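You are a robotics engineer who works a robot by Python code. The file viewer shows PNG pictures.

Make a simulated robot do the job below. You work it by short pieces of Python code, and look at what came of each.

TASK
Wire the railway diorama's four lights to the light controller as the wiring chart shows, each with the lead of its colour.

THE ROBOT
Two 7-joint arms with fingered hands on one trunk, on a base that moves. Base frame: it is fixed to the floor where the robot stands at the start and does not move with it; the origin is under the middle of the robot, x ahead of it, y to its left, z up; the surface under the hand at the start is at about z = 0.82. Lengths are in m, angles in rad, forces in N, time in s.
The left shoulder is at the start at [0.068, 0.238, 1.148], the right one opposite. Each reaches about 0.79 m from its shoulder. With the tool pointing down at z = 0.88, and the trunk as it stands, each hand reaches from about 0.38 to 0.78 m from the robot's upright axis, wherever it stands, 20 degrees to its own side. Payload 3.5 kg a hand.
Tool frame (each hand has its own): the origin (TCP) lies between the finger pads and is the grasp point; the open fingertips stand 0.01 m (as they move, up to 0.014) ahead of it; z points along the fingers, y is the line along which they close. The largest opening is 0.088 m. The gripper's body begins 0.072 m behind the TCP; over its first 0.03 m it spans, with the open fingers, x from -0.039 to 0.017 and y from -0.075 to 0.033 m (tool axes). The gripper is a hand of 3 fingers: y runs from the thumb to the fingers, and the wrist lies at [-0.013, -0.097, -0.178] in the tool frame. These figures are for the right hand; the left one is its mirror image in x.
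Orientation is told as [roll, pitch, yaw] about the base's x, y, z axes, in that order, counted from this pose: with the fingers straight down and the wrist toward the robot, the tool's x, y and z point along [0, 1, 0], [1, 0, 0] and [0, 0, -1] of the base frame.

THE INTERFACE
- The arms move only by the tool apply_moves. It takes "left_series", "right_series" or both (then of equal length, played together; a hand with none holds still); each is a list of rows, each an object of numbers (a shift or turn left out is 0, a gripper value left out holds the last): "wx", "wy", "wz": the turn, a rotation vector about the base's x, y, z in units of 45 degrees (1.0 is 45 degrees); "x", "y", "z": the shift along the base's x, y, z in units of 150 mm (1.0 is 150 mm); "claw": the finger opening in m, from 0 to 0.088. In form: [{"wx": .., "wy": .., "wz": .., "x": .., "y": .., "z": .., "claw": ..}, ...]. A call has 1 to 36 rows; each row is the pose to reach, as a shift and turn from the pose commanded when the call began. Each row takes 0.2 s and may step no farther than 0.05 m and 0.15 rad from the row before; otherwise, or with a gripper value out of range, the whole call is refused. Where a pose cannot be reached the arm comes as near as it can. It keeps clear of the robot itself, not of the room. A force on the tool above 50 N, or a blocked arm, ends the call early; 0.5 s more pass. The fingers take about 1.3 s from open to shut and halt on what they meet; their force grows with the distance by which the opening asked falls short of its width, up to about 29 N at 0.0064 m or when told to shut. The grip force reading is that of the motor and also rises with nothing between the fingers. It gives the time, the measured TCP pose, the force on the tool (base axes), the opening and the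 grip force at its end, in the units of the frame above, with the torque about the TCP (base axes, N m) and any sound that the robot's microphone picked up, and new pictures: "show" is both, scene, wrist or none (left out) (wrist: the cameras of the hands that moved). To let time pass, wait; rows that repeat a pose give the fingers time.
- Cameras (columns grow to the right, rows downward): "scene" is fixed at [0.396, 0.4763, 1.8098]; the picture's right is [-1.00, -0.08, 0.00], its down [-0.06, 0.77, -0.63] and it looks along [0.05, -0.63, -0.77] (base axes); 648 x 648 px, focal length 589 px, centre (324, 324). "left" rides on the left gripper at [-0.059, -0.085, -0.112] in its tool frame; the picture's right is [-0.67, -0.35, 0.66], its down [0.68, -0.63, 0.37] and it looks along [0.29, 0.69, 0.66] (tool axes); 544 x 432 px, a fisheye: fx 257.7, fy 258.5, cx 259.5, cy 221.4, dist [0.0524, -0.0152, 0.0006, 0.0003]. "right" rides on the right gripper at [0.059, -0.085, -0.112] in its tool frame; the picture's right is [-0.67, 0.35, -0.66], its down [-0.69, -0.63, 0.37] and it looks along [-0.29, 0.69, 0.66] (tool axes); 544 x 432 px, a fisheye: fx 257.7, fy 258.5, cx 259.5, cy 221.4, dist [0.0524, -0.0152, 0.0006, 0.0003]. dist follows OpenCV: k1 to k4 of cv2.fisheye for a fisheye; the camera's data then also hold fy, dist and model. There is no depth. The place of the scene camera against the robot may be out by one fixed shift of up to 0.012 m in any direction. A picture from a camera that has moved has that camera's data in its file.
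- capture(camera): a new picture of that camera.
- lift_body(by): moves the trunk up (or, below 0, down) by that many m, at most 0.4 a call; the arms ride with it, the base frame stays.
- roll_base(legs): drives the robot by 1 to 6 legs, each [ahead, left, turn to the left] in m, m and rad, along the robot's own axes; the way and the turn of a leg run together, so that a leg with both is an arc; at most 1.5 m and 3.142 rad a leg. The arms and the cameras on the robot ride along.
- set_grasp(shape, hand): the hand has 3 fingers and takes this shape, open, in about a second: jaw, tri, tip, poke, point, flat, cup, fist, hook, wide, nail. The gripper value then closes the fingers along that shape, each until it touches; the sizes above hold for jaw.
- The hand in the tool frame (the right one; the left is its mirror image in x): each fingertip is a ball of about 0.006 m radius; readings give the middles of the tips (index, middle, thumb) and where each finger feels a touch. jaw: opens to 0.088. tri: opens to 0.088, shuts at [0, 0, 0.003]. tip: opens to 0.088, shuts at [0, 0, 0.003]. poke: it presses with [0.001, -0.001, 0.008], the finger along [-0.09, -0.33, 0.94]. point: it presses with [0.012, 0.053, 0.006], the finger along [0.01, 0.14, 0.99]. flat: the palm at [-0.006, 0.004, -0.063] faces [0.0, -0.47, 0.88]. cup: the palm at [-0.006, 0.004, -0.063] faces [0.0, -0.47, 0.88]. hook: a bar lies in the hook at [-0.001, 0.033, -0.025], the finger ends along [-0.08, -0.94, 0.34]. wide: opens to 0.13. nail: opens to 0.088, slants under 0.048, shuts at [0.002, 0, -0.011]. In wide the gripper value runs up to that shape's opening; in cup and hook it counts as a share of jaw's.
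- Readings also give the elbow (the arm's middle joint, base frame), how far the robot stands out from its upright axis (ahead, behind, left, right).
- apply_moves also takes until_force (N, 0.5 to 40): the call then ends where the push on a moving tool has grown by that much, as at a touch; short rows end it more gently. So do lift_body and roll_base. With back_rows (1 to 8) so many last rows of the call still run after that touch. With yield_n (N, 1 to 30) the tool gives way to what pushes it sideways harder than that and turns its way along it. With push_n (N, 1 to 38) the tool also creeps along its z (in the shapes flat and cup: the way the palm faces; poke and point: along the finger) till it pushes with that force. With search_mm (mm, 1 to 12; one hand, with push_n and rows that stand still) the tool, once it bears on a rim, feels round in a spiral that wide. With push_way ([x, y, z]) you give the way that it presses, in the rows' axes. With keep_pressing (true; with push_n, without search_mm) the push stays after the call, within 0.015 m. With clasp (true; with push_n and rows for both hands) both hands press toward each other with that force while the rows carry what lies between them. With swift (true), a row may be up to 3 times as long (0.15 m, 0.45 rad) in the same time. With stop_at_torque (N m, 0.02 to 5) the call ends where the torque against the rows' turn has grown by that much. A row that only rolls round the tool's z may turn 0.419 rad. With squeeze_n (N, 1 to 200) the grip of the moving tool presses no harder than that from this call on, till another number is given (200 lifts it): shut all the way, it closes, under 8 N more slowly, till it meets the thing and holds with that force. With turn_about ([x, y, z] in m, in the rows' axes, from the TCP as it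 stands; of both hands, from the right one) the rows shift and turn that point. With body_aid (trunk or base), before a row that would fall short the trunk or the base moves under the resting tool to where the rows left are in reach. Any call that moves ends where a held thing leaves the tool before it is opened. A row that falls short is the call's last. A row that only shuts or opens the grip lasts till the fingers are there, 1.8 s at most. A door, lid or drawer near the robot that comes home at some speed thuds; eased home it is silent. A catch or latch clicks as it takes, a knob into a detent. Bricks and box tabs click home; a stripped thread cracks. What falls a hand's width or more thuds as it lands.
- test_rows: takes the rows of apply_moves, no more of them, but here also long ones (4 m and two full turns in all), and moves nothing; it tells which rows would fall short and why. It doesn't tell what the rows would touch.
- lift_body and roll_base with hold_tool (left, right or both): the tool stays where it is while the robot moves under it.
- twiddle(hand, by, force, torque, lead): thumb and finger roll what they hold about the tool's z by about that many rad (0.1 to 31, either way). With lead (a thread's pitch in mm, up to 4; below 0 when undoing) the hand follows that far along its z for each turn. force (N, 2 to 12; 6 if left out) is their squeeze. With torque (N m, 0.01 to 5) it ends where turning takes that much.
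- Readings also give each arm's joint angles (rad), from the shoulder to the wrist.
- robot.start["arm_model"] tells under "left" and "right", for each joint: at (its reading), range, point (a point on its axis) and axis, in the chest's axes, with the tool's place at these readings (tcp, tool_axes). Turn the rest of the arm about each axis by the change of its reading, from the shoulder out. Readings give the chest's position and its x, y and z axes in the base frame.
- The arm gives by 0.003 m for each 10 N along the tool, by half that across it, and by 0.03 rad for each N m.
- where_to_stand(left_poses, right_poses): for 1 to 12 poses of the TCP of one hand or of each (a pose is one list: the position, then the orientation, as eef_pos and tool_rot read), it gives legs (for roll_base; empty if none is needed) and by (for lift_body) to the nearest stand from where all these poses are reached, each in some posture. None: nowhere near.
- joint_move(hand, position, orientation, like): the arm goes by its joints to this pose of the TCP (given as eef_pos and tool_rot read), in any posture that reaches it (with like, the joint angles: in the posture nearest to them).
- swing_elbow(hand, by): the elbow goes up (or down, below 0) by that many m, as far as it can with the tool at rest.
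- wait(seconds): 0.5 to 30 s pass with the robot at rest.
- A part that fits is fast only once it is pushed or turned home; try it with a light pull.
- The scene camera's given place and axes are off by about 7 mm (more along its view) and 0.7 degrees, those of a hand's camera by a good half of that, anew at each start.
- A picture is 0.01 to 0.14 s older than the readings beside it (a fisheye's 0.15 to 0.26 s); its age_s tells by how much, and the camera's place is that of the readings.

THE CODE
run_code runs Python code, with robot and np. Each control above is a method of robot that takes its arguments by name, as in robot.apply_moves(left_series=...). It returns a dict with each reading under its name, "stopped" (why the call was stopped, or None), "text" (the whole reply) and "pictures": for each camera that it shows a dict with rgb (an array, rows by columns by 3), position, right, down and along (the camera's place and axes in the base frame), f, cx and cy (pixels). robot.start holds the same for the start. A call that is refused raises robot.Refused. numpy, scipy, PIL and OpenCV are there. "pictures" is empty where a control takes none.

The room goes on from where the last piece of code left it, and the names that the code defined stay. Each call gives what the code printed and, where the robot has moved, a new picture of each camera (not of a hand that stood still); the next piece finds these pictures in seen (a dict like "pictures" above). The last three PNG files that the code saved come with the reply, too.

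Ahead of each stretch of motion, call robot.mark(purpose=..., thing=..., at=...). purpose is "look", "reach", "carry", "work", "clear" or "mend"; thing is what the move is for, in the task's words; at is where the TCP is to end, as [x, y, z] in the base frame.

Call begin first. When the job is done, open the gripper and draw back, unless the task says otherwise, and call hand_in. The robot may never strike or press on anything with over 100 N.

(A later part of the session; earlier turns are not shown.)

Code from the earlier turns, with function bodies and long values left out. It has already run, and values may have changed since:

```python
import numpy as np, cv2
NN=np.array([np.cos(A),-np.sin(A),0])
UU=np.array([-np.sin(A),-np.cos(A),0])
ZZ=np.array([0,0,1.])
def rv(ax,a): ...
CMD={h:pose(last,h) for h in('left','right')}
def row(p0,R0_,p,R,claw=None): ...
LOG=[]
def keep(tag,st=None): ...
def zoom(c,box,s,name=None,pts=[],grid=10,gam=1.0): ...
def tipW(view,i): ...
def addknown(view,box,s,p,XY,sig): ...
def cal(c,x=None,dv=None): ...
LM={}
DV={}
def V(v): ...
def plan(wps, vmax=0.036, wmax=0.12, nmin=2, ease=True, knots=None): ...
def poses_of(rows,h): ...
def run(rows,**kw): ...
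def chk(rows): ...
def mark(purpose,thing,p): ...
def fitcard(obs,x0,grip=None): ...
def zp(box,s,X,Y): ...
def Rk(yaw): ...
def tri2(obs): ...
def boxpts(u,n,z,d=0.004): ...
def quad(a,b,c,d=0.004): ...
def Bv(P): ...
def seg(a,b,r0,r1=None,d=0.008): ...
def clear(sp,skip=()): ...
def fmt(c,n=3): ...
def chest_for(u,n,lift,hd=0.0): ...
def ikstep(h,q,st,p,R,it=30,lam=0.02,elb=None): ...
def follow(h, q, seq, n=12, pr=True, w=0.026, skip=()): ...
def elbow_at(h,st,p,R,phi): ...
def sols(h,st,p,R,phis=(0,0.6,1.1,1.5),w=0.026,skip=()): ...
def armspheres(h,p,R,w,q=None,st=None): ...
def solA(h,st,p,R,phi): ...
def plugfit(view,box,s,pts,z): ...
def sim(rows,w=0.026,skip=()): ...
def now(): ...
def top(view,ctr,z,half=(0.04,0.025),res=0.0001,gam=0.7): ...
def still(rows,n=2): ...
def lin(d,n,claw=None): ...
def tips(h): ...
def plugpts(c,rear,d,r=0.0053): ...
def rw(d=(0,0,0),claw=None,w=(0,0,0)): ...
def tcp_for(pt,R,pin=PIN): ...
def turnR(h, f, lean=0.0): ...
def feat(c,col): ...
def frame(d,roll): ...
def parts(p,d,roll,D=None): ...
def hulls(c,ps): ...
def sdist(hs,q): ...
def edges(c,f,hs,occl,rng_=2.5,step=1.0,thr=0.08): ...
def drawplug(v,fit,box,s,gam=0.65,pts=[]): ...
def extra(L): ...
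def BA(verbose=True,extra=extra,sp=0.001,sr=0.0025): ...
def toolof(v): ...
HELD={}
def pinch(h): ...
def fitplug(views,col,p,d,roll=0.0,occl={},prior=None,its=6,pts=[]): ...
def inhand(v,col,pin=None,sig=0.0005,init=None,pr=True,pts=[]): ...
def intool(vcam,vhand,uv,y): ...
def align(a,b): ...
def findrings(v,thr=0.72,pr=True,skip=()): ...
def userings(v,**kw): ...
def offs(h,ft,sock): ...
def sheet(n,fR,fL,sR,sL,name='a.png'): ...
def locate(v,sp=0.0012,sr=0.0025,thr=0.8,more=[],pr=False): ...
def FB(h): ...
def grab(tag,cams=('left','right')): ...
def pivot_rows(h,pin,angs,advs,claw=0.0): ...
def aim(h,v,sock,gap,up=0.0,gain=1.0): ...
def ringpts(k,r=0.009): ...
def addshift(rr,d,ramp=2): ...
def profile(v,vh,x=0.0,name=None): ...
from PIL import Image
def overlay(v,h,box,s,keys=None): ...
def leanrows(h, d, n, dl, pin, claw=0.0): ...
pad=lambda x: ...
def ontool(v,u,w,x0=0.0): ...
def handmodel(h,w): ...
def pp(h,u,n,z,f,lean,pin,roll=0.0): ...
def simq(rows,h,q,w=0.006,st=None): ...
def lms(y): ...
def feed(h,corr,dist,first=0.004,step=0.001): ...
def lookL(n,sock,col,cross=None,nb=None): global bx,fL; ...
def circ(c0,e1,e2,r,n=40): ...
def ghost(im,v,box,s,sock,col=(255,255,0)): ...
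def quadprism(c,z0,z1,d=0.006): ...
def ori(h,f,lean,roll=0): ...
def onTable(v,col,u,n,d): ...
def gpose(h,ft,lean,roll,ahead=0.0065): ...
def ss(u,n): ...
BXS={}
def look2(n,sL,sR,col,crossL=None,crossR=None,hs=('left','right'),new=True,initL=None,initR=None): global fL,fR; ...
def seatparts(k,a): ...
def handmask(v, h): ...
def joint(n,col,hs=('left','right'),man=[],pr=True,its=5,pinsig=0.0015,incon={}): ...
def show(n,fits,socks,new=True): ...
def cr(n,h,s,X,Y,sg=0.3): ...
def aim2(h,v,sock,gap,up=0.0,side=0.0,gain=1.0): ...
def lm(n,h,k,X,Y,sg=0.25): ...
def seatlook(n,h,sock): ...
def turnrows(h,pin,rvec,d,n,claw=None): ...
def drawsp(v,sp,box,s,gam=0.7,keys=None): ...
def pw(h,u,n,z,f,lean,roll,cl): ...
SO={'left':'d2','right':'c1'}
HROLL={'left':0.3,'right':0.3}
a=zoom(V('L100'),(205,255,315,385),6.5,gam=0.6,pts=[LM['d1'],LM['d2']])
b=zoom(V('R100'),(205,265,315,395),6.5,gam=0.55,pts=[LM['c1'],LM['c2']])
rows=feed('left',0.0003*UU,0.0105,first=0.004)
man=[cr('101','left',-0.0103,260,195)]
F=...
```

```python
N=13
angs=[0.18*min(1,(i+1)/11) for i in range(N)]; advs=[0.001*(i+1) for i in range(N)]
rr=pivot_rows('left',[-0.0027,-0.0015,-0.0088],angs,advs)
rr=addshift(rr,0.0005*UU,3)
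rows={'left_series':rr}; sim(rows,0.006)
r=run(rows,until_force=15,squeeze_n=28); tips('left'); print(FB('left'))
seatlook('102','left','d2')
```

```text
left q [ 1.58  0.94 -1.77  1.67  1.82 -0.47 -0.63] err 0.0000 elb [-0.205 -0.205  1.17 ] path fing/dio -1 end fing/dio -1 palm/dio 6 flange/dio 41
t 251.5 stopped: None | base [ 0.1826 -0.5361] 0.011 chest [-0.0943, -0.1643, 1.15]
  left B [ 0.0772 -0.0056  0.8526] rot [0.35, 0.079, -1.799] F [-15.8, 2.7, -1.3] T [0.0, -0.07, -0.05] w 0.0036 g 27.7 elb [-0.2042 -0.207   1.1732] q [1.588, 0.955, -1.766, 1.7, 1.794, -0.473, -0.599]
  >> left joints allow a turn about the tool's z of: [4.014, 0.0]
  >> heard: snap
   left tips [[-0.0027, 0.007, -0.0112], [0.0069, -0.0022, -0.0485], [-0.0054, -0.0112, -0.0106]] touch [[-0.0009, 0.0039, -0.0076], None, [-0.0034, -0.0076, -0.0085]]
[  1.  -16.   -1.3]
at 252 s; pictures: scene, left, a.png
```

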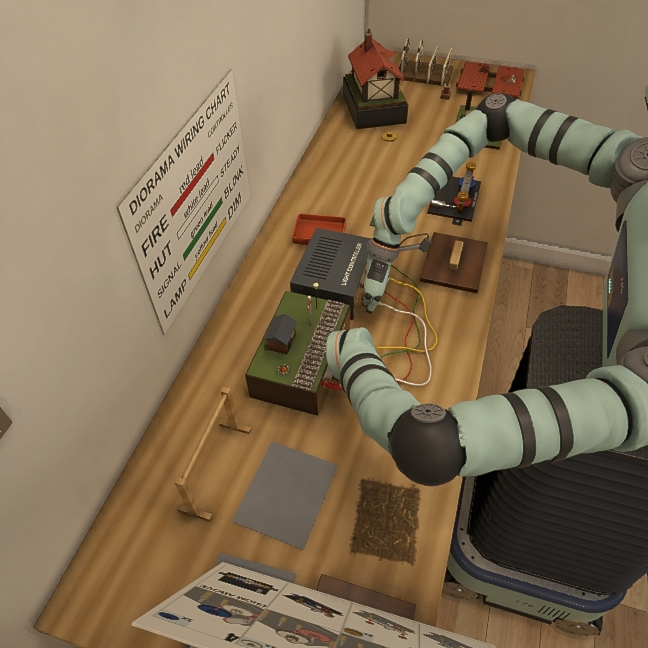

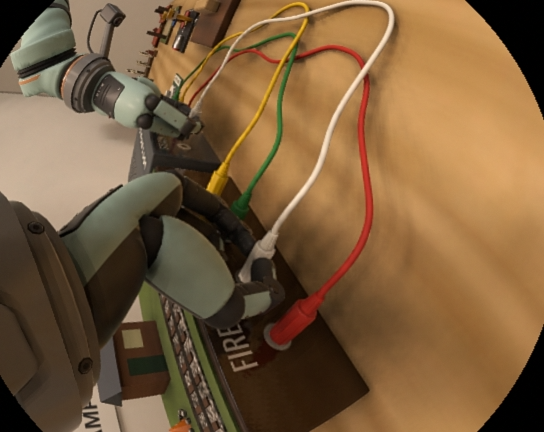

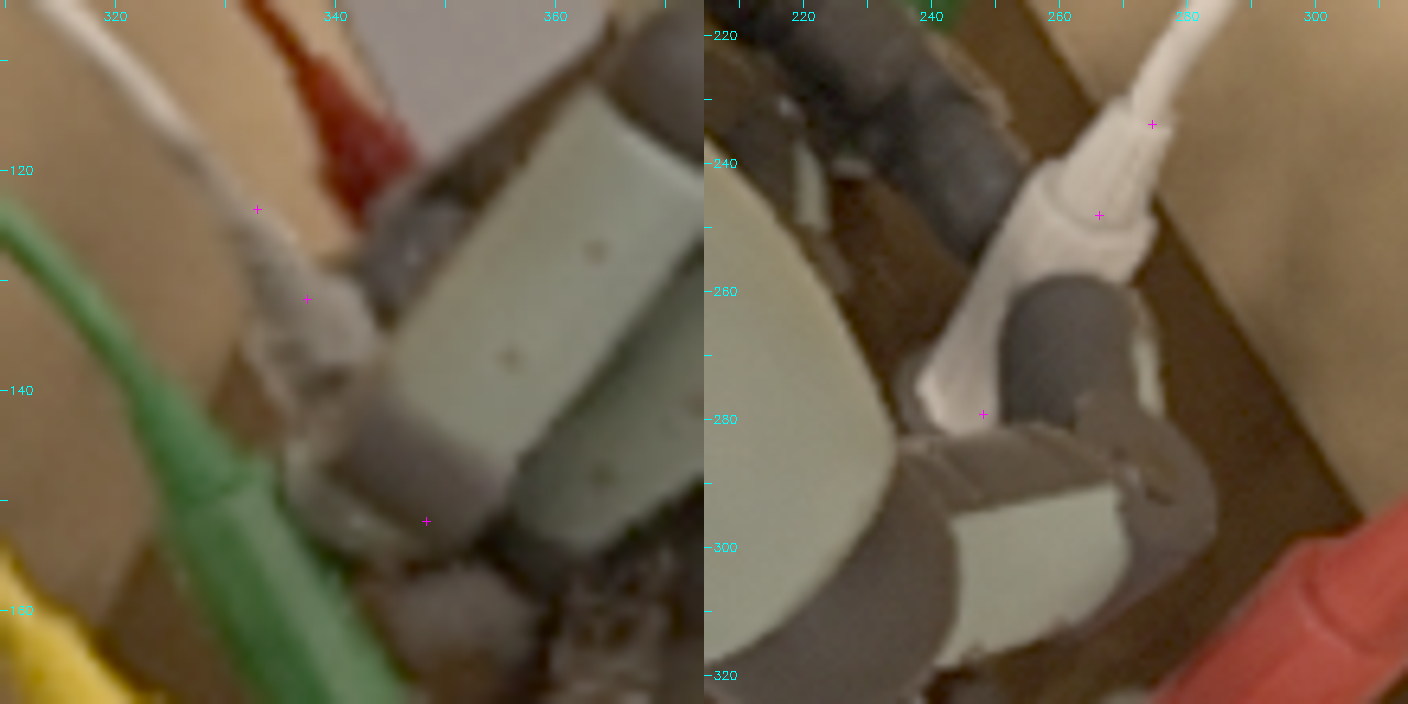

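```python
mark('work','white lead in HUT, light pull',CMD['left'][0]-0.004*NN)
rows=still({'left_series':[rw(-NN*s,0.0) for s in(0.003,0.006,0.008,0.0095)]},2)
r=run(rows,squeeze_n=28); tips('left'); print(FB('left'), r.get('left_mean force'))
seatlook('103','left','d2')
```

```text
t 253.1 stopped: None | base [ 0.1825 -0.5359] 0.011 chest [-0.0915, -0.1668, 1.1498]
  left B [ 0.076  -0.0084  0.8525] rot [0.348, 0.077, -1.793] F [1.8, 0.8, -2.7] T [-0.01, 0.06, 0.03] w 0.0025 g 28.2 elb [-0.2078 -0.209   1.1763] q [1.597, 0.969, -1.78, 1.733, 1.744, -0.456, -0.55]
  >> left joints allow a turn about the tool's z of: [4.014, 0.0]
   left tips [[-0.0035, 0.0072, -0.0099], [0.0069, -0.0022, -0.0485], [-0.001, -0.0107, -0.0115]] touch [[-0.0016, 0.0032, -0.0071], None, [-0.0015, -0.007, -0.008]]
[-1.2  1.6 -2.7] [1.55, -0.56, -1.9]
at 253 s; pictures: scene, a.png
```

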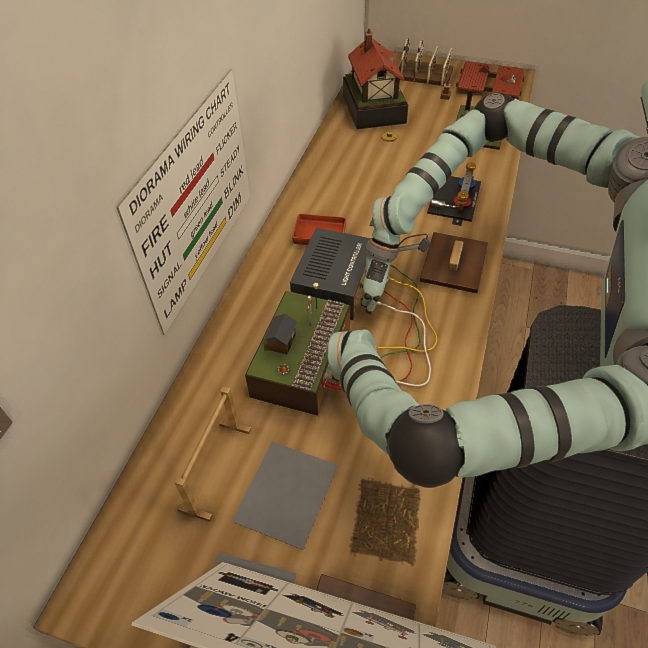

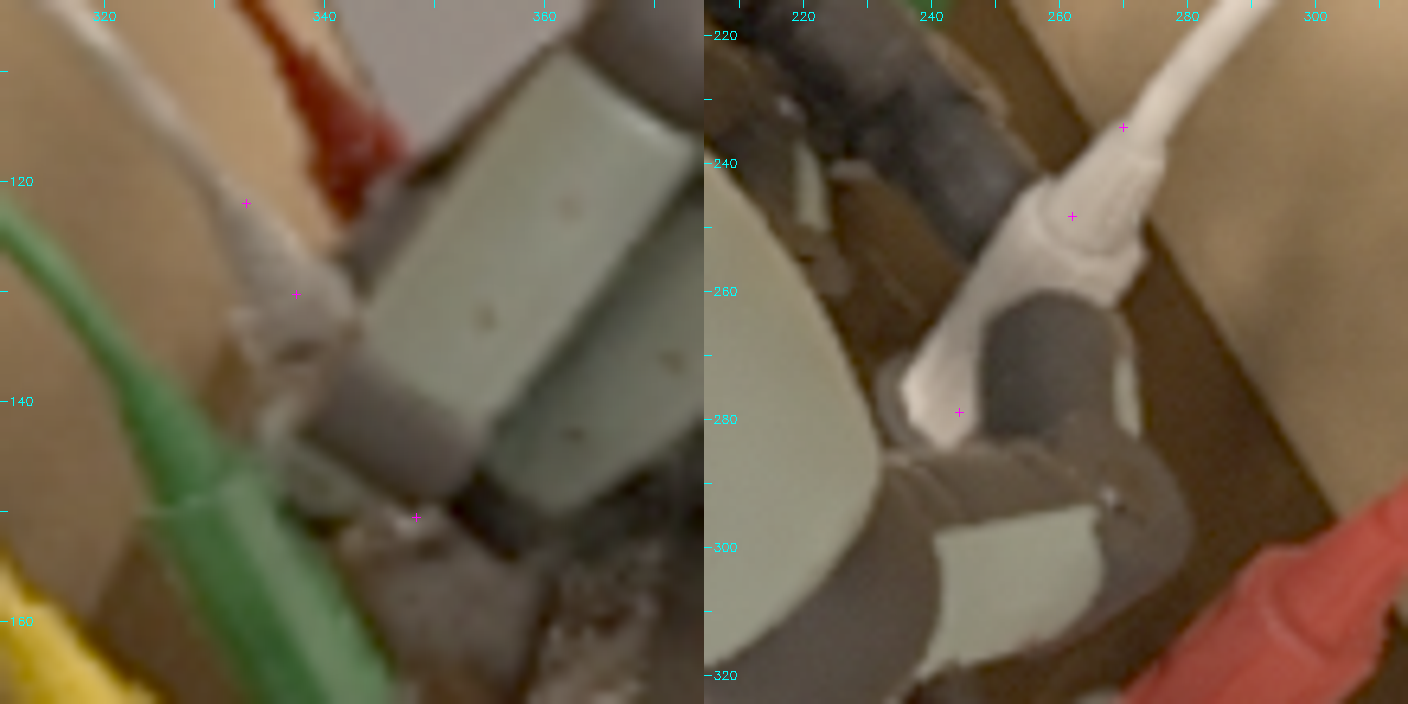

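```python
F=joint('103','white',hs=('right',),possig=0.001,dirsig=0.05)
show('103',F,SO)
zoom(V('L103'),BXS['right'],11,'c.png',gam=0.6); tips('right')
```

```text
dv [ 1.3  1.5  0.4  1.8 -0.3 -3.4  0.1 -0.4 -1.3 -0.8  1.2  1.2] rings {'L103': ['c1'], 'R103': []} edges [('L103', 'd1', 124), ('L103', 'd3', 36), ('L103', 'c4', 13), ('L103', 'd4', 48), ('R103', 'd1', 32), ('R103', 'c2', 137), ('R103', 'd3', 86), ('R103', 'd4', 61), ('R103', 'right', 115)] bias [0.14 0.01]
right rear [ 10.5  -0.6 -11.8] dir [-0.994 -0.013  0.105] roll 0.27
right tip - socket (u,n,z) mm [ 2.7 -6.8  0.2] dir [0.041 0.065]
  pinch - axis [  1.6 -32.9  -1.5]
   right tips [[0.0038, 0.0079, -0.0102], [-0.0063, -0.0022, -0.0494], [0.0016, -0.0124, -0.0116]] touch [[0.0034, 0.0048, -0.0099], None, [0.0019, -0.007, -0.0111]]
at 253 s; pictures: a.png, c.png
```

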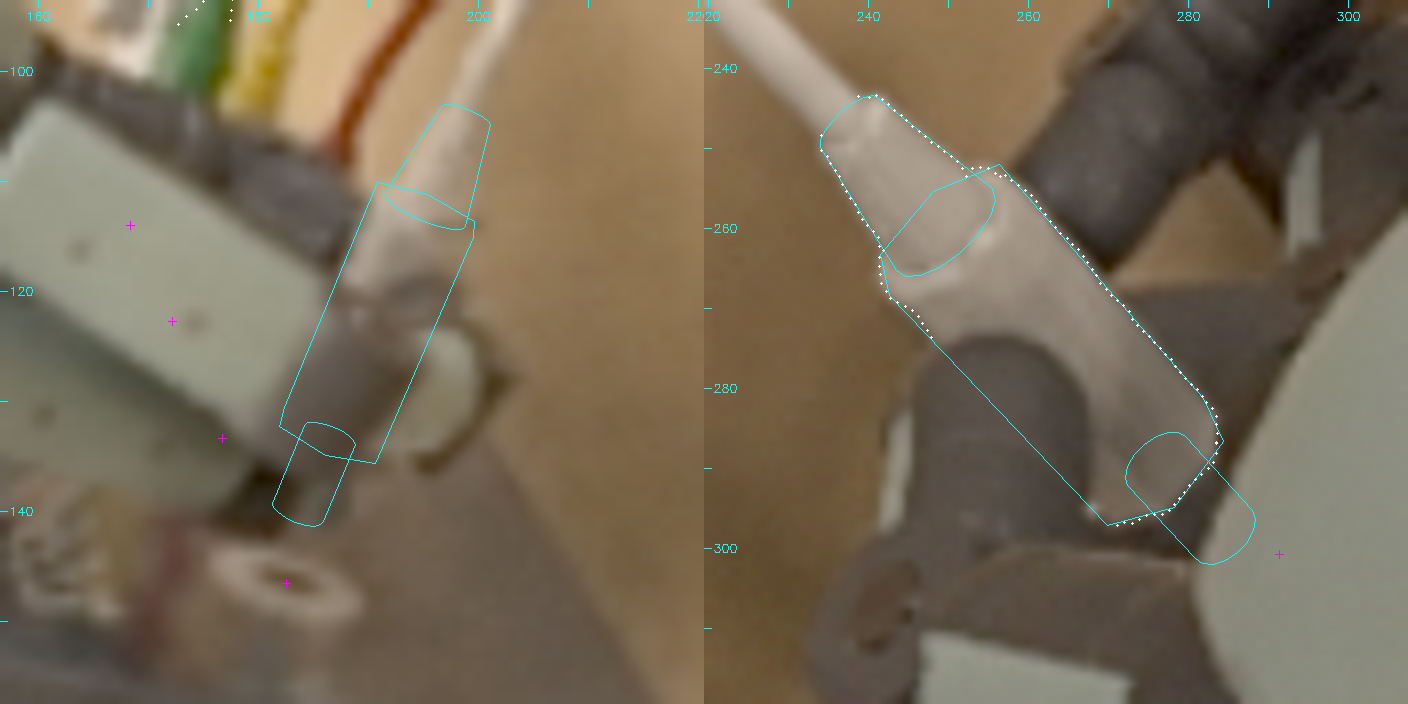

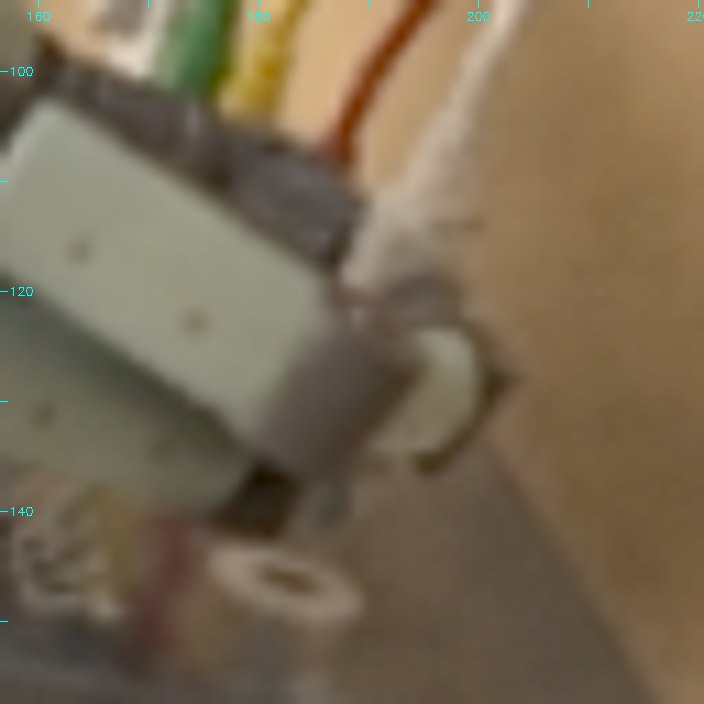

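```python
man=[cr('103','right',-0.0103,462,115),cr('103','right',0.031,320,498,0.5),lm('103','right','c1',287,581)]
for i in range(2): F=joint('103','white',hs=('right',),man=man,possig=0.002,dirsig=0.1,pr=i==1)
show('103',F,SO,new=False)
zoom(V('L103'),(165,120,205,155),20,'c.png',gam=0.45);
```

```text
dv [ 1.5  1.4  0.3  1.2 -0.3 -3.9  0.3 -0.3 -1.5 -0.4  1.2  1.4] rings {'L103': ['c1'], 'R103': []} edges [('L103', 'd1', 129), ('L103', 'd3', 37), ('L103', 'c4', 9), ('L103', 'd4', 55), ('R103', 'd1', 30), ('R103', 'c2', 135), ('R103', 'd3', 86), ('R103', 'd4', 55), ('R103', 'right', 114)] bias [0.11 0.15]
right rear [ 10.3  -0.6 -11.9] dir [-0.991  0.01   0.134] roll 0.25
right tip - socket (u,n,z) mm [ 2.  -6.3 -0.9] dir [0.022 0.033]
  pinch - axis [  1.4 -32.5  -1.8]
at 253 s; pictures: a.png, c.png
```

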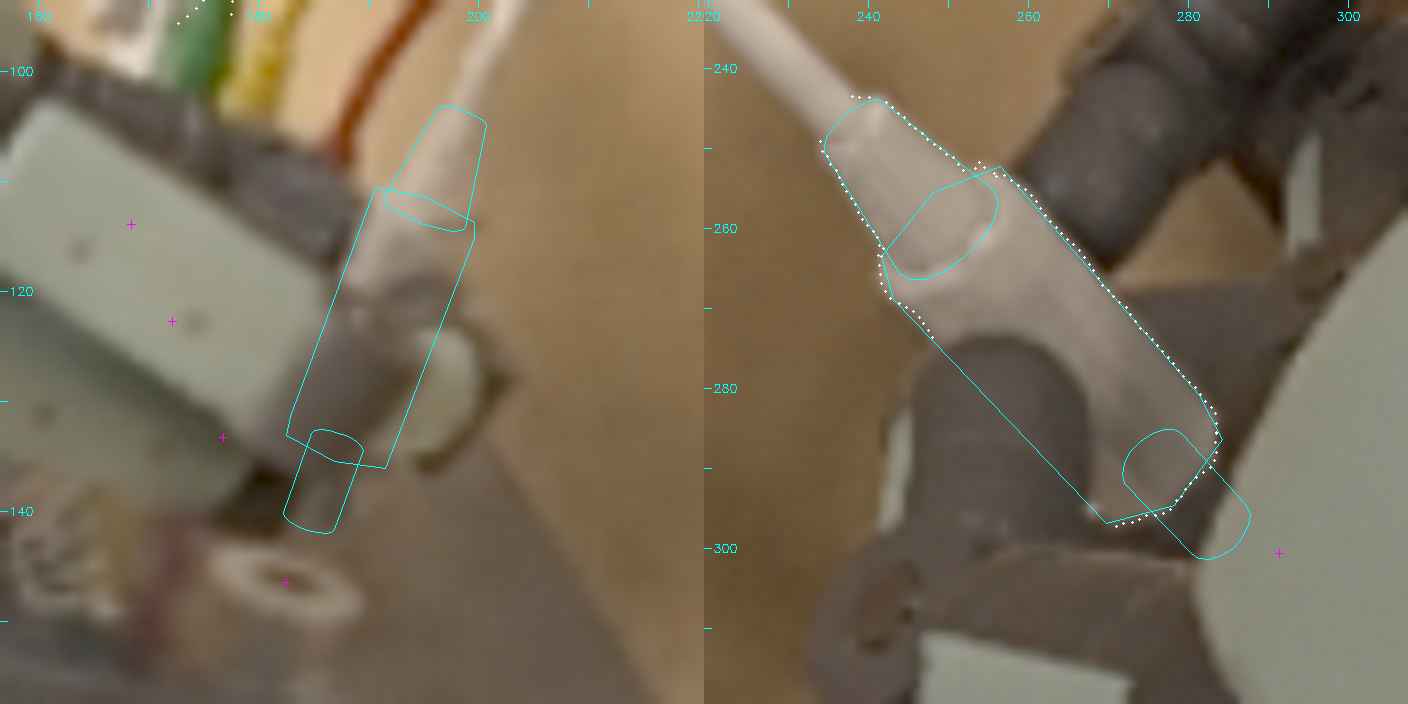

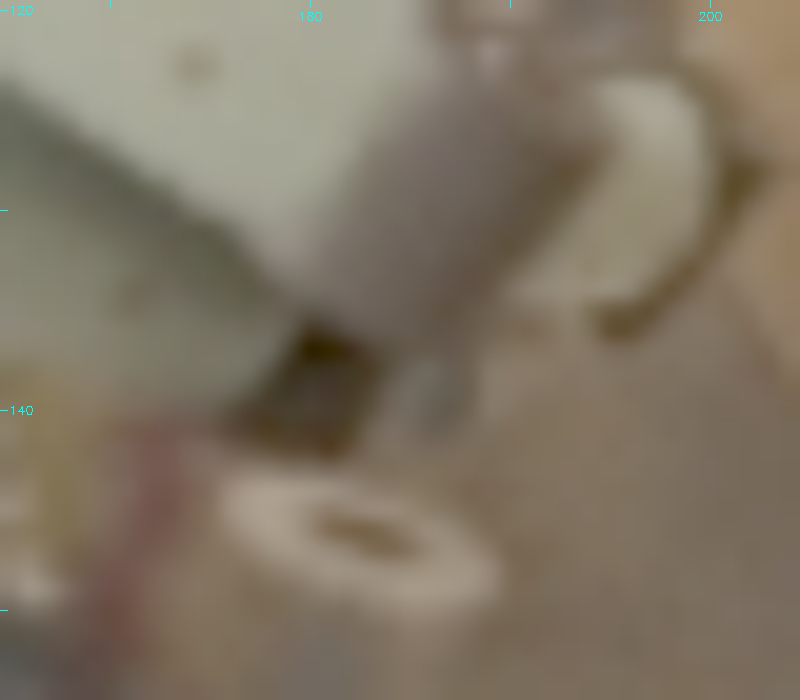

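```python
d=0.026*ZZ-0.010*NN
mark('clear','white lead at HUT',CMD['left'][0]+d)
L=[rw((0,0,0),0.009),rw((0,0,0),0.0135),rw(d*0.12,0.0135),rw(d*0.35,0.0135),rw(d*0.65,0.0135),rw(d*0.9,0.0135),rw(d,0.0135)]
c_=-0.0022*UU+0.0008*ZZ+0.0028*NN
Rr=[rw(c_*f,0.0) for f in(0.15,0.35,0.55,0.75,0.9,1,1)]
r=run({'left_series':L,'right_series':Rr},squeeze_n=14); tips('left'); tips('right'); grab('104')
DV['L104']=DV['L103'].copy(); DV['R104']=DV['R103'].copy()
F=joint('104','white',hs=('right',),possig=0.001,dirsig=0.04)
show('104',F,SO)
zoom(V('L104'),BXS['right'],11,'c.png',gam=0.55);
```

```text
t 255.6 stopped: None | base [ 0.1825 -0.536 ] 0.011 chest [-0.0914, -0.1652, 1.1497]
  left B [ 0.0762 -0.0186  0.8802] rot [0.352, 0.079, -1.796] F [0.5, -0.2, -0.3] T [0.01, 0.0, -0.01] w 0.014 g 0.0 elb [-0.2157 -0.2116  1.1965] q [1.653, 1.018, -1.778, 1.813, 1.731, -0.489, -0.478]
  right B [ 0.2575 -0.0216  0.8499] rot [-0.169, 0.121, 1.304] F [0.7, 0.1, 0.3] T [-0.05, -0.02, -0.03] w 0.0067 g 6.4 elb [ 0.5576 -0.1919  1.1444] q [1.485, 0.881, -1.564, 1.656, 1.854, -0.78, -0.377]
  >> left joints allow a turn about the tool's z of: [4.014, 0.0]
  >> right joints allow a turn about the tool's z of: [0.175, -3.84]
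   left tips [[-0.0023, 0.013, -0.0094], [0.0081, -0.0037, -0.0397], [-0.0023, -0.0142, -0.0103]] touch None
   right tips [[0.0025, 0.008, -0.0111], [-0.0063, -0.0022, -0.0494], [0.0016, -0.0124, -0.0116]] touch [[0.0035, 0.0043, -0.0108], None, [0.0017, -0.0069, -0.0114]]
dv [ 0.3  0.9 -1.9  0.8 -0.3 -1.9  2.   0.4  0.   0.1  0.9 -0.1] rings {'L104': [], 'R104': []} edges [('L104', 'd1', 121), ('L104', 'd3', 65), ('L104', 'c4', 20), ('L104', 'd4', 63), ('R104', 'd1', 55), ('R104', 'c2', 150), ('R104', 'd3', 94), ('R104', 'd4', 53), ('R104', 'right', 117)] bias [0.   0.06]
right rear [ 12.6  -1.9 -10.9] dir [-0.993 -0.004  0.119] roll -0.73
right tip - socket (u,n,z) mm [-0.9 -4.7  0.9] dir [0.033 0.048]
  pinch - axis [ -1.8 -30.9  -0.3]
at 256 s; pictures: scene, left, a.png, c.png
```

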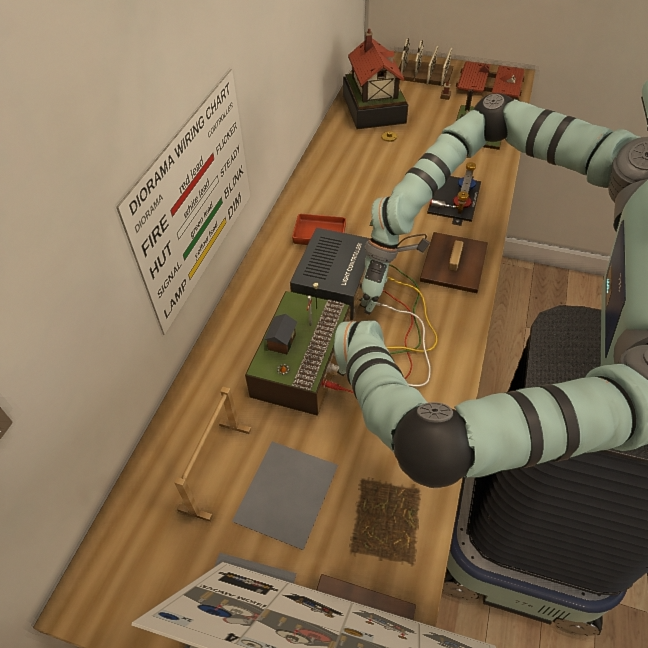

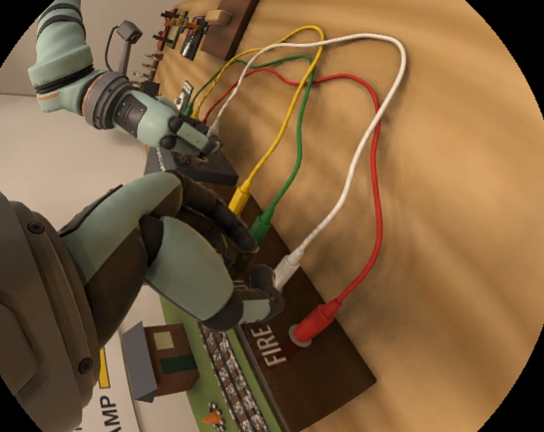

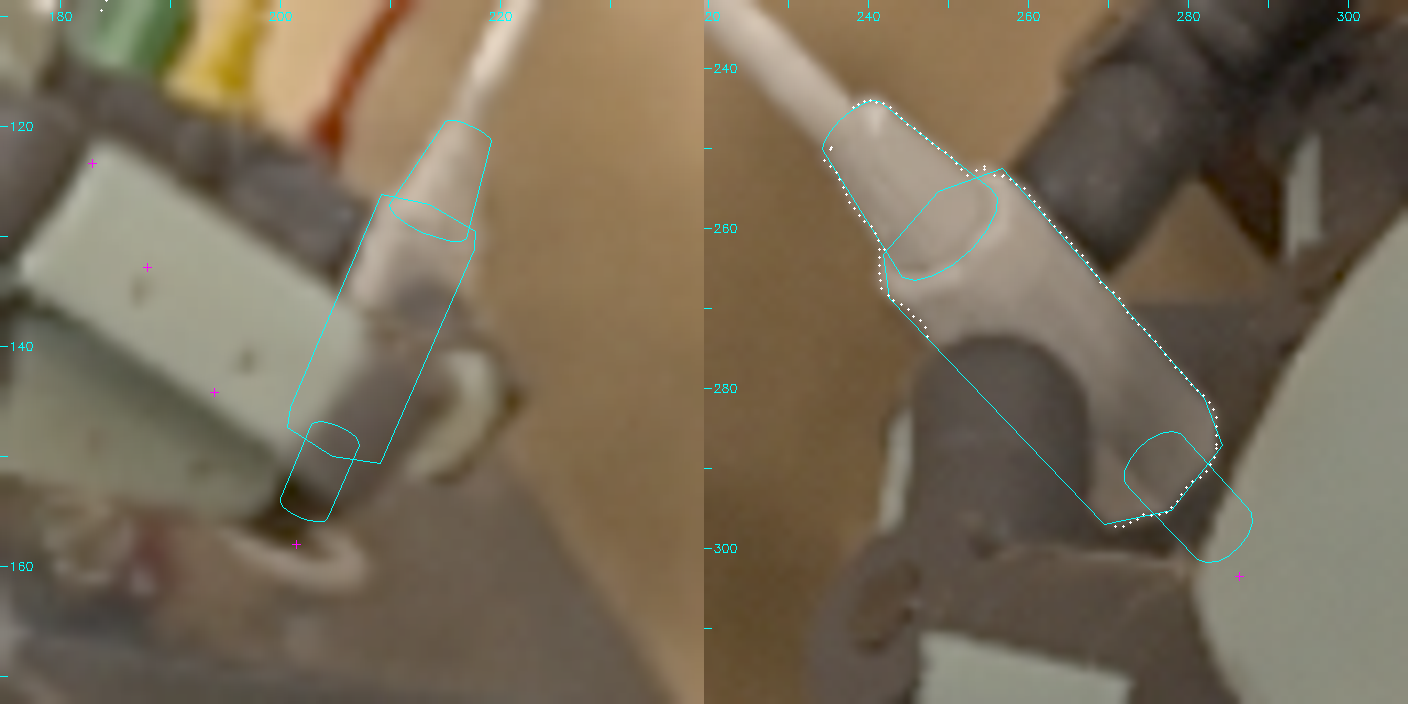

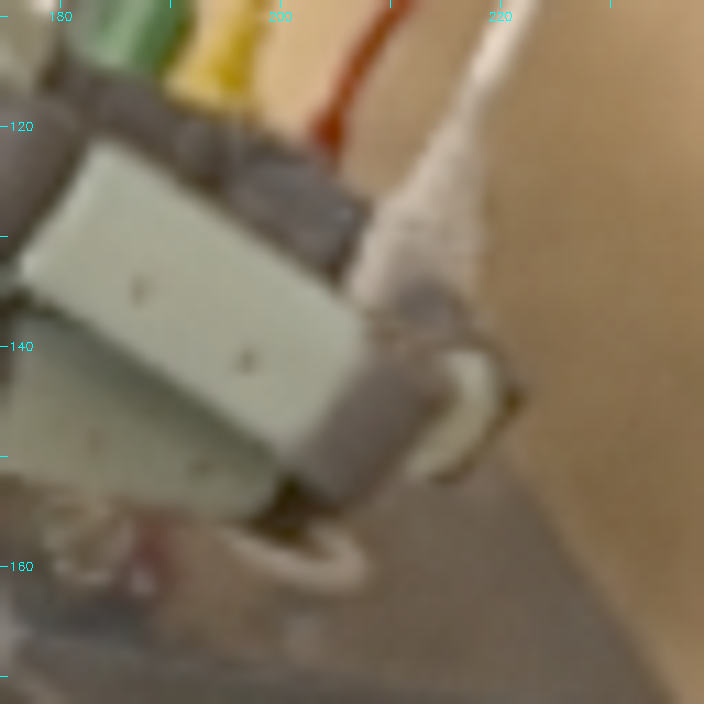

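```python
HELD['right']=(np.array([0.0104,-0.0006,-0.0118]),np.array([-0.992,0.012,0.13])); HROLL['right']=0.25
man=[cr('104','right',-0.0103,463,130),lm('104','right','c1',297,550,0.4)]
F=joint('104','white',hs=('right',),man=man,possig=0.0003,dirsig=0.015)
show('104',F,SO,new=False)
```

```text
dv [ 0.3  0.9 -1.9  0.7 -0.5 -2.8  1.8  0.3  0.2 -0.4  1.2  0.1] rings {'L104': [], 'R104': []} edges [('L104', 'd1', 126), ('L104', 'd3', 64), ('L104', 'c4', 21), ('L104', 'd4', 61), ('R104', 'd1', 57), ('R104', 'c2', 147), ('R104', 'd3', 90), ('R104', 'd4', 54), ('R104', 'right', 114)] bias [0.01 0.2 ]
right rear [ 12.4  -1.9 -10.9] dir [-0.99   0.01   0.137] roll -0.06
right tip - socket (u,n,z) mm [-1.2 -4.7  0.5] dir [0.021 0.029]
  pinch - axis [ -1.8 -30.9  -0.2]
at 256 s; pictures: a.png
```

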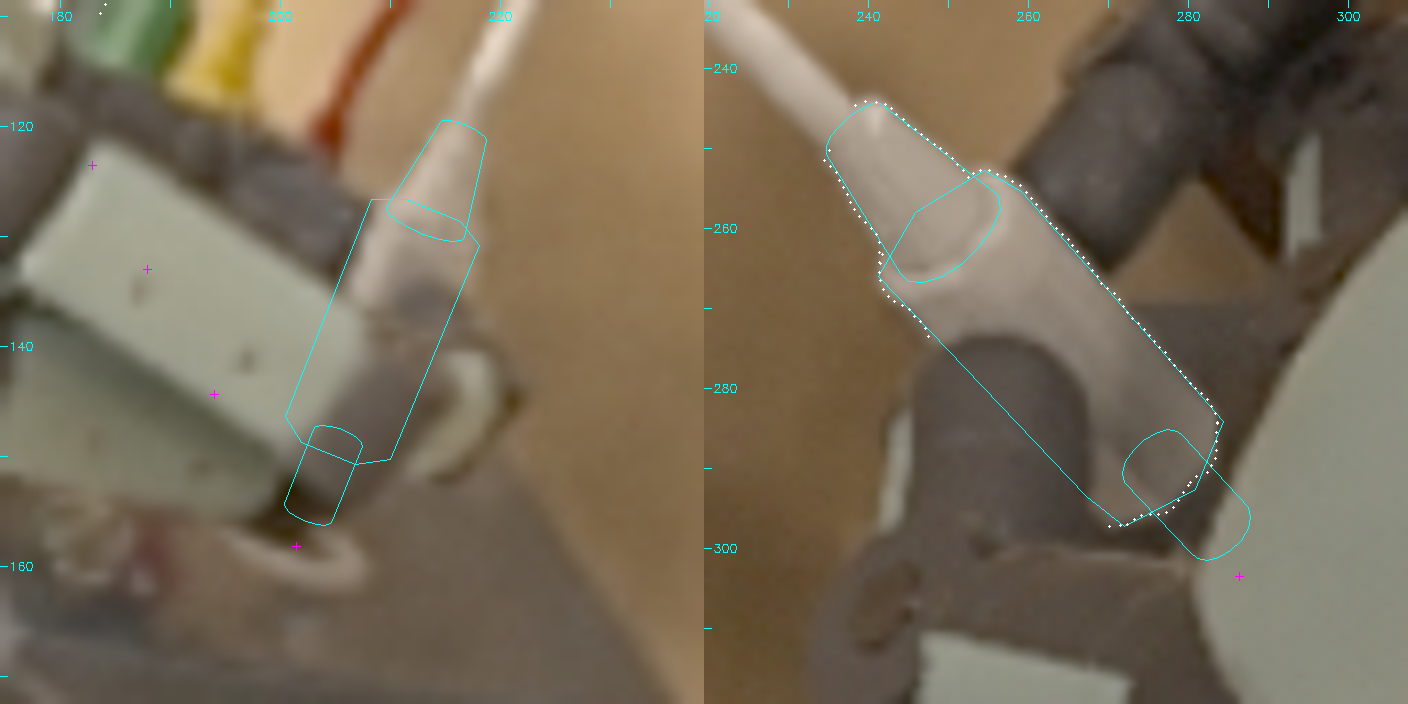

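```python
mark('work','white lead into STEADY',CMD['right'][0]+0.014*NN)
rows=feed('right',0.0008*UU-0.0003*ZZ,0.0095,first=0.003)
r=run(rows,until_force=4.5,squeeze_n=14); tips('right'); print(FB('right')); grab('105')
DV['L105']=DV['L104'].copy(); DV['R105']=DV['R104'].copy()
F=joint('105','white',hs=('right',),possig=0.002,dirsig=0.06)
show('105',F,SO,new=False)
zoom(V('L105'),BXS['right'],11,'c.png',gam=0.55);
```

```text
t 258.2 stopped: stopped in row 9 (right hand): the force on the tool changed by as much as was asked; the commanded pose now lies on the row's line, as far along as the tool got | base [ 0.1825 -0.536 ] 0.011 chest [-0.0918, -0.1651, 1.1497]
  right B [ 0.258  -0.0127  0.85  ] rot [-0.171, 0.12, 1.305] F [-2.2, 0.4, -0.2] T [0.0, -0.01, 0.0] w 0.0071 g 13.3 elb [ 0.5549 -0.19    1.1391] q [1.478, 0.866, -1.55, 1.614, 1.885, -0.794, -0.415]
  >> right joints allow a turn about the tool's z of: [0.175, -3.84]
  >> stopped in row 9 (right hand): the force on the tool changed by as much as was asked; the commanded pose now lies on the row's line, as far along as the tool got
   right tips [[0.0025, 0.008, -0.0111], [-0.0063, -0.0022, -0.0494], [0.0025, -0.011, -0.0117]] touch [[0.0023, 0.0044, -0.0099], None, [0.0032, -0.0072, -0.0127]]
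[ 0.1 -2.2 -0.2]
dv [-0.1  0.6 -1.8 -0.5  0.3 -1.4  0.7  0.   0.   1.   0.8 -0.6] rings {'L105': [], 'R105': []} edges [('L105', 'd1', 117), ('L105', 'c2', 18), ('L105', 'd3', 63), ('L105', 'c4', 26), ('L105', 'd4', 55), ('L105', 'c3', 26), ('R105', 'd1', 58), ('R105', 'c2', 159), ('R105', 'd3', 92), ('R105', 'd4', 70), ('R105', 'right', 117)] bias [0.   0.09]
right rear [ 13.6  -1.3 -12.3] dir [-0.988 -0.039  0.149] roll -0.12
right tip - socket (u,n,z) mm [0.8 1.7 1.4] dir [0.07  0.025]
  pinch - axis [ -1.1 -24.4   0.7]
at 258 s; pictures: scene, right, a.png, c.png
```

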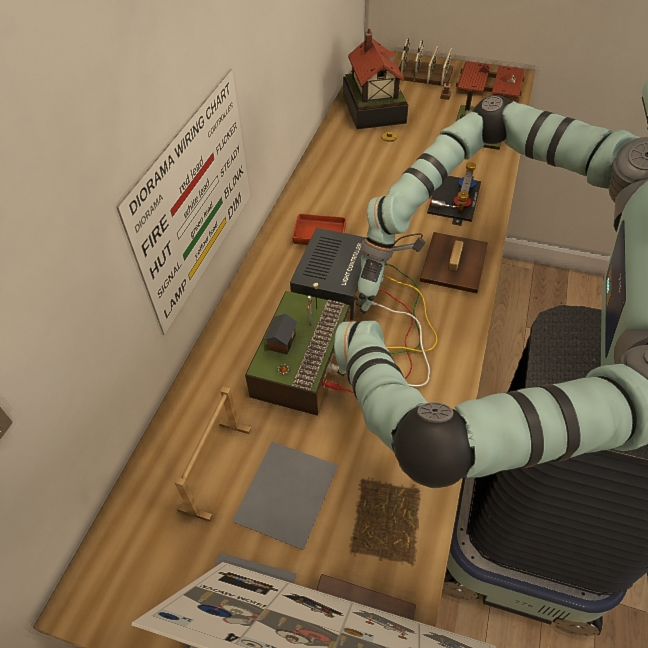

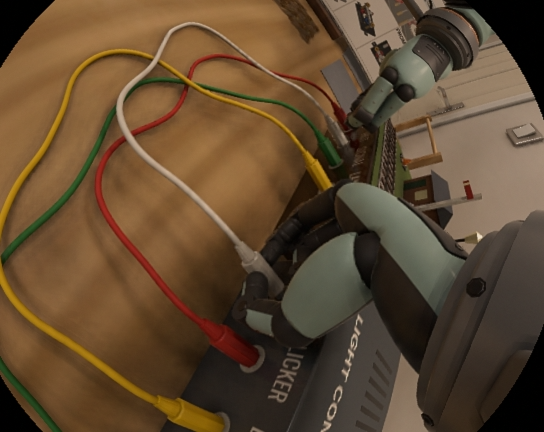

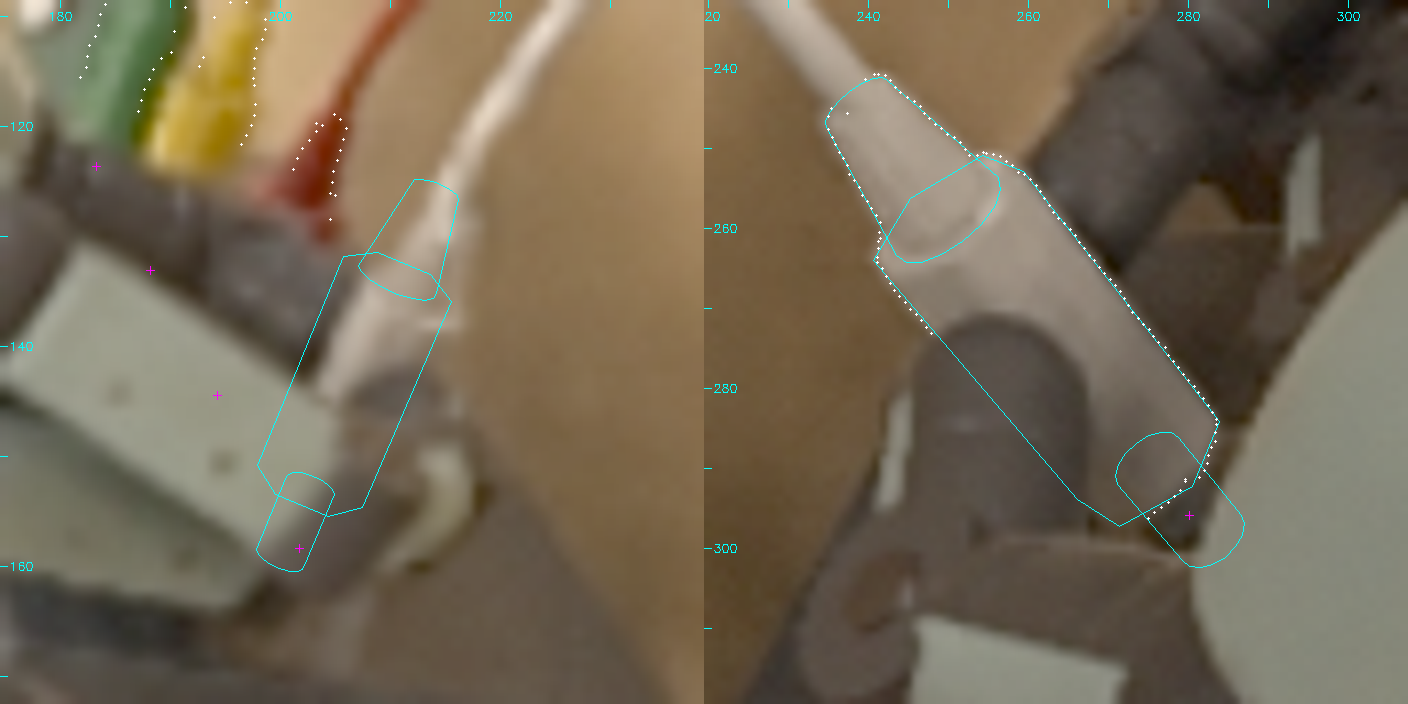

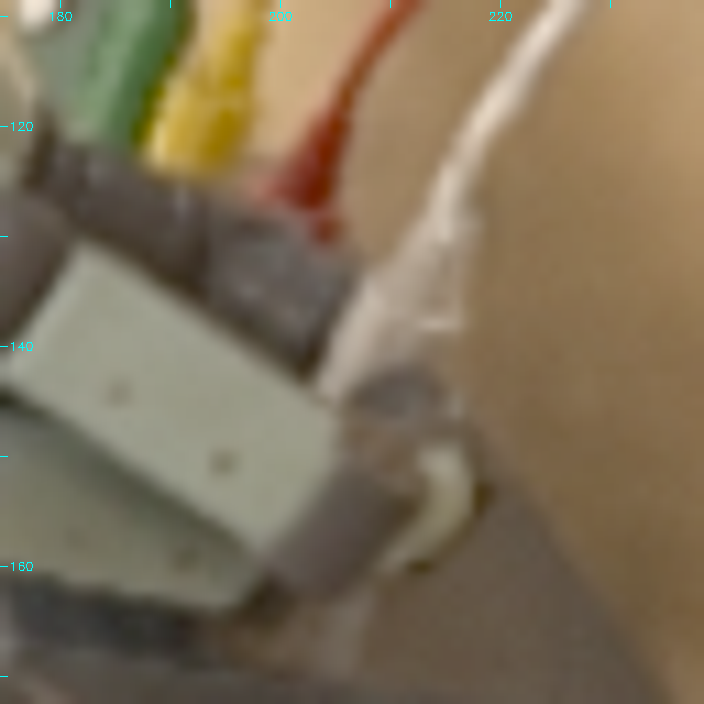

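```python
man=[cr('105','right',-0.0103,448,212)]
for i in range(2): F=joint('105','white',hs=('right',),man=man,possig=0.002,dirsig=0.08,pr=i==1)
show('105',F,SO,new=False)
```

```text
dv [-0.5  0.8 -1.5 -0.1  0.1 -2.5  1.   0.1 -0.3  1.4  0.7 -0.1] rings {'L105': [], 'R105': []} edges [('L105', 'd1', 118), ('L105', 'c2', 18), ('L105', 'd3', 62), ('L105', 'c4', 26), ('L105', 'd4', 51), ('L105', 'c3', 29), ('R105', 'd1', 61), ('R105', 'c2', 162), ('R105', 'd3', 96), ('R105', 'd4', 72), ('R105', 'right', 116)] bias [0.03 0.11]
right rear [ 13.2  -0.5 -11.3] dir [-0.99  -0.064  0.126] roll -0.14
right tip - socket (u,n,z) mm [0.7 2.4 1. ] dir [0.092 0.051]
  pinch - axis [ -1.7 -23.6  -0.4]
at 258 s; pictures: a.png
```

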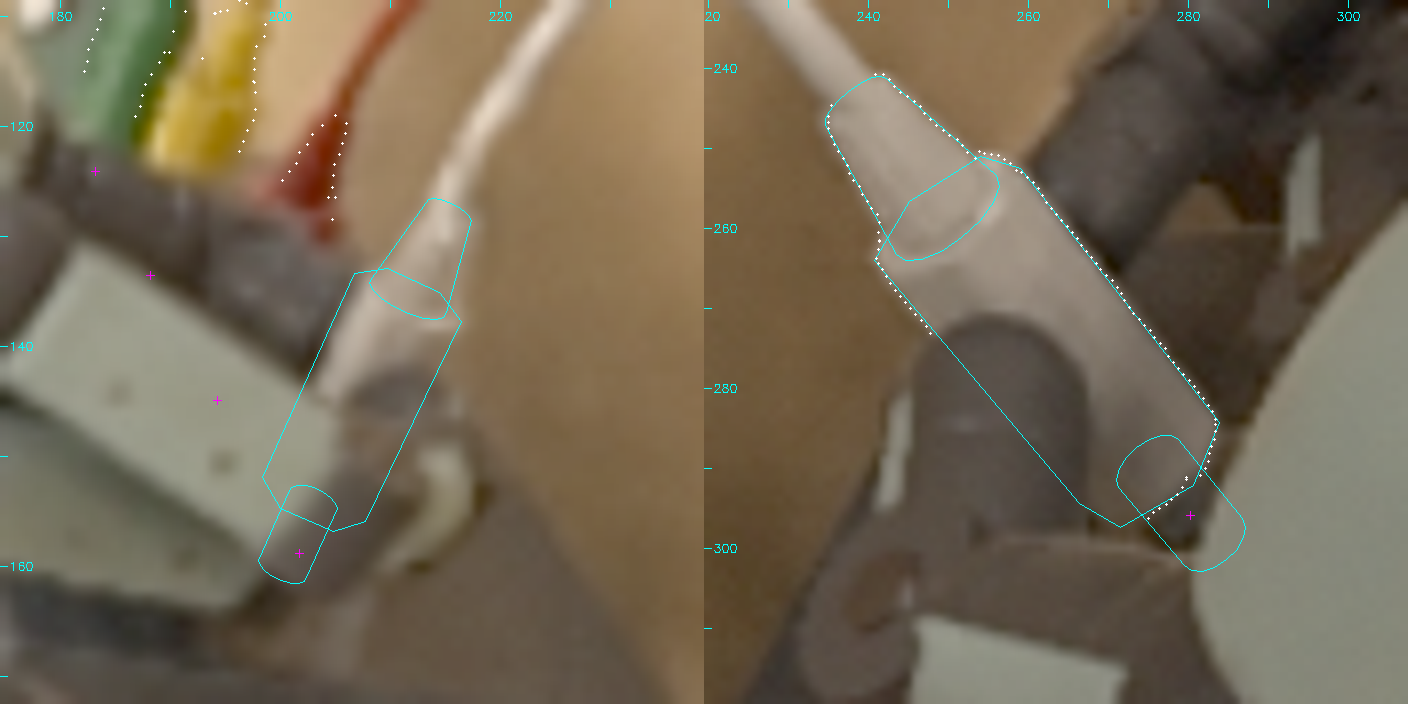

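```python
N=13; pin=[0.0028,-0.0014,-0.0113]
p,R=CMD['right']; c=p+R@np.array(pin); rr=[]
for i in range(N):
    Q=rv(UU,0.20*min(1,(i+1)/11))@rv(ZZ,0.035*min(1,(i+1)/3)); s=0.001*(i+1)-0.0005
    rr.append(row(p,R,c+Q@(p-c)+s*NN,Q@R,0.0))
rr=addshift(rr,0.0013*UU+0.0002*ZZ,2)
rows={'right_series':rr}; sim(rows,0.006)
r=run(rows,until_force=15,squeeze_n=28); tips('right'); print(FB('right'))
seatlook('106','right','c1')
```

```text
right q [ 1.47  0.89 -1.57  1.68  1.55 -0.67 -0.32] err 0.0000 elb [ 0.561 -0.193  1.138] path fing/ctl -2 end fing/ctl -2 palm/ctl 6 fing/dio 18
t 261.3 stopped: stopped in row 12 (right hand): the force on the tool changed by as much as was asked; the commanded pose now lies on the row's line, as far along as the tool got | base [ 0.1826 -0.5359] 0.011 chest [-0.091, -0.1655, 1.1492]
  right B [ 0.2592 -0.0062  0.8506] rot [-0.364, 0.118, 1.322] F [-4.1, 2.2, -1.3] T [0.03, -0.01, 0.02] w 0.0057 g 28.0 elb [ 0.5647 -0.1933  1.1392] q [1.461, 0.902, -1.564, 1.731, 1.517, -0.677, -0.274]
  >> right joints allow a turn about the tool's z of: [2.793, -4.014]
  >> stopped in row 12 (right hand): the force on the tool changed by as much as was asked; the commanded pose now lies on the row's line, as far along as the tool got
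   right tips [[0.0025, 0.008, -0.0111], [-0.0063, -0.0022, -0.0494], [0.0036, -0.0099, -0.012]] touch [[0.0007, 0.0036, -0.0077], None, [0.0028, -0.0066, -0.0102]]
[-1.2 -4.5 -1.3]
at 261 s; pictures: scene, right, a.png
```

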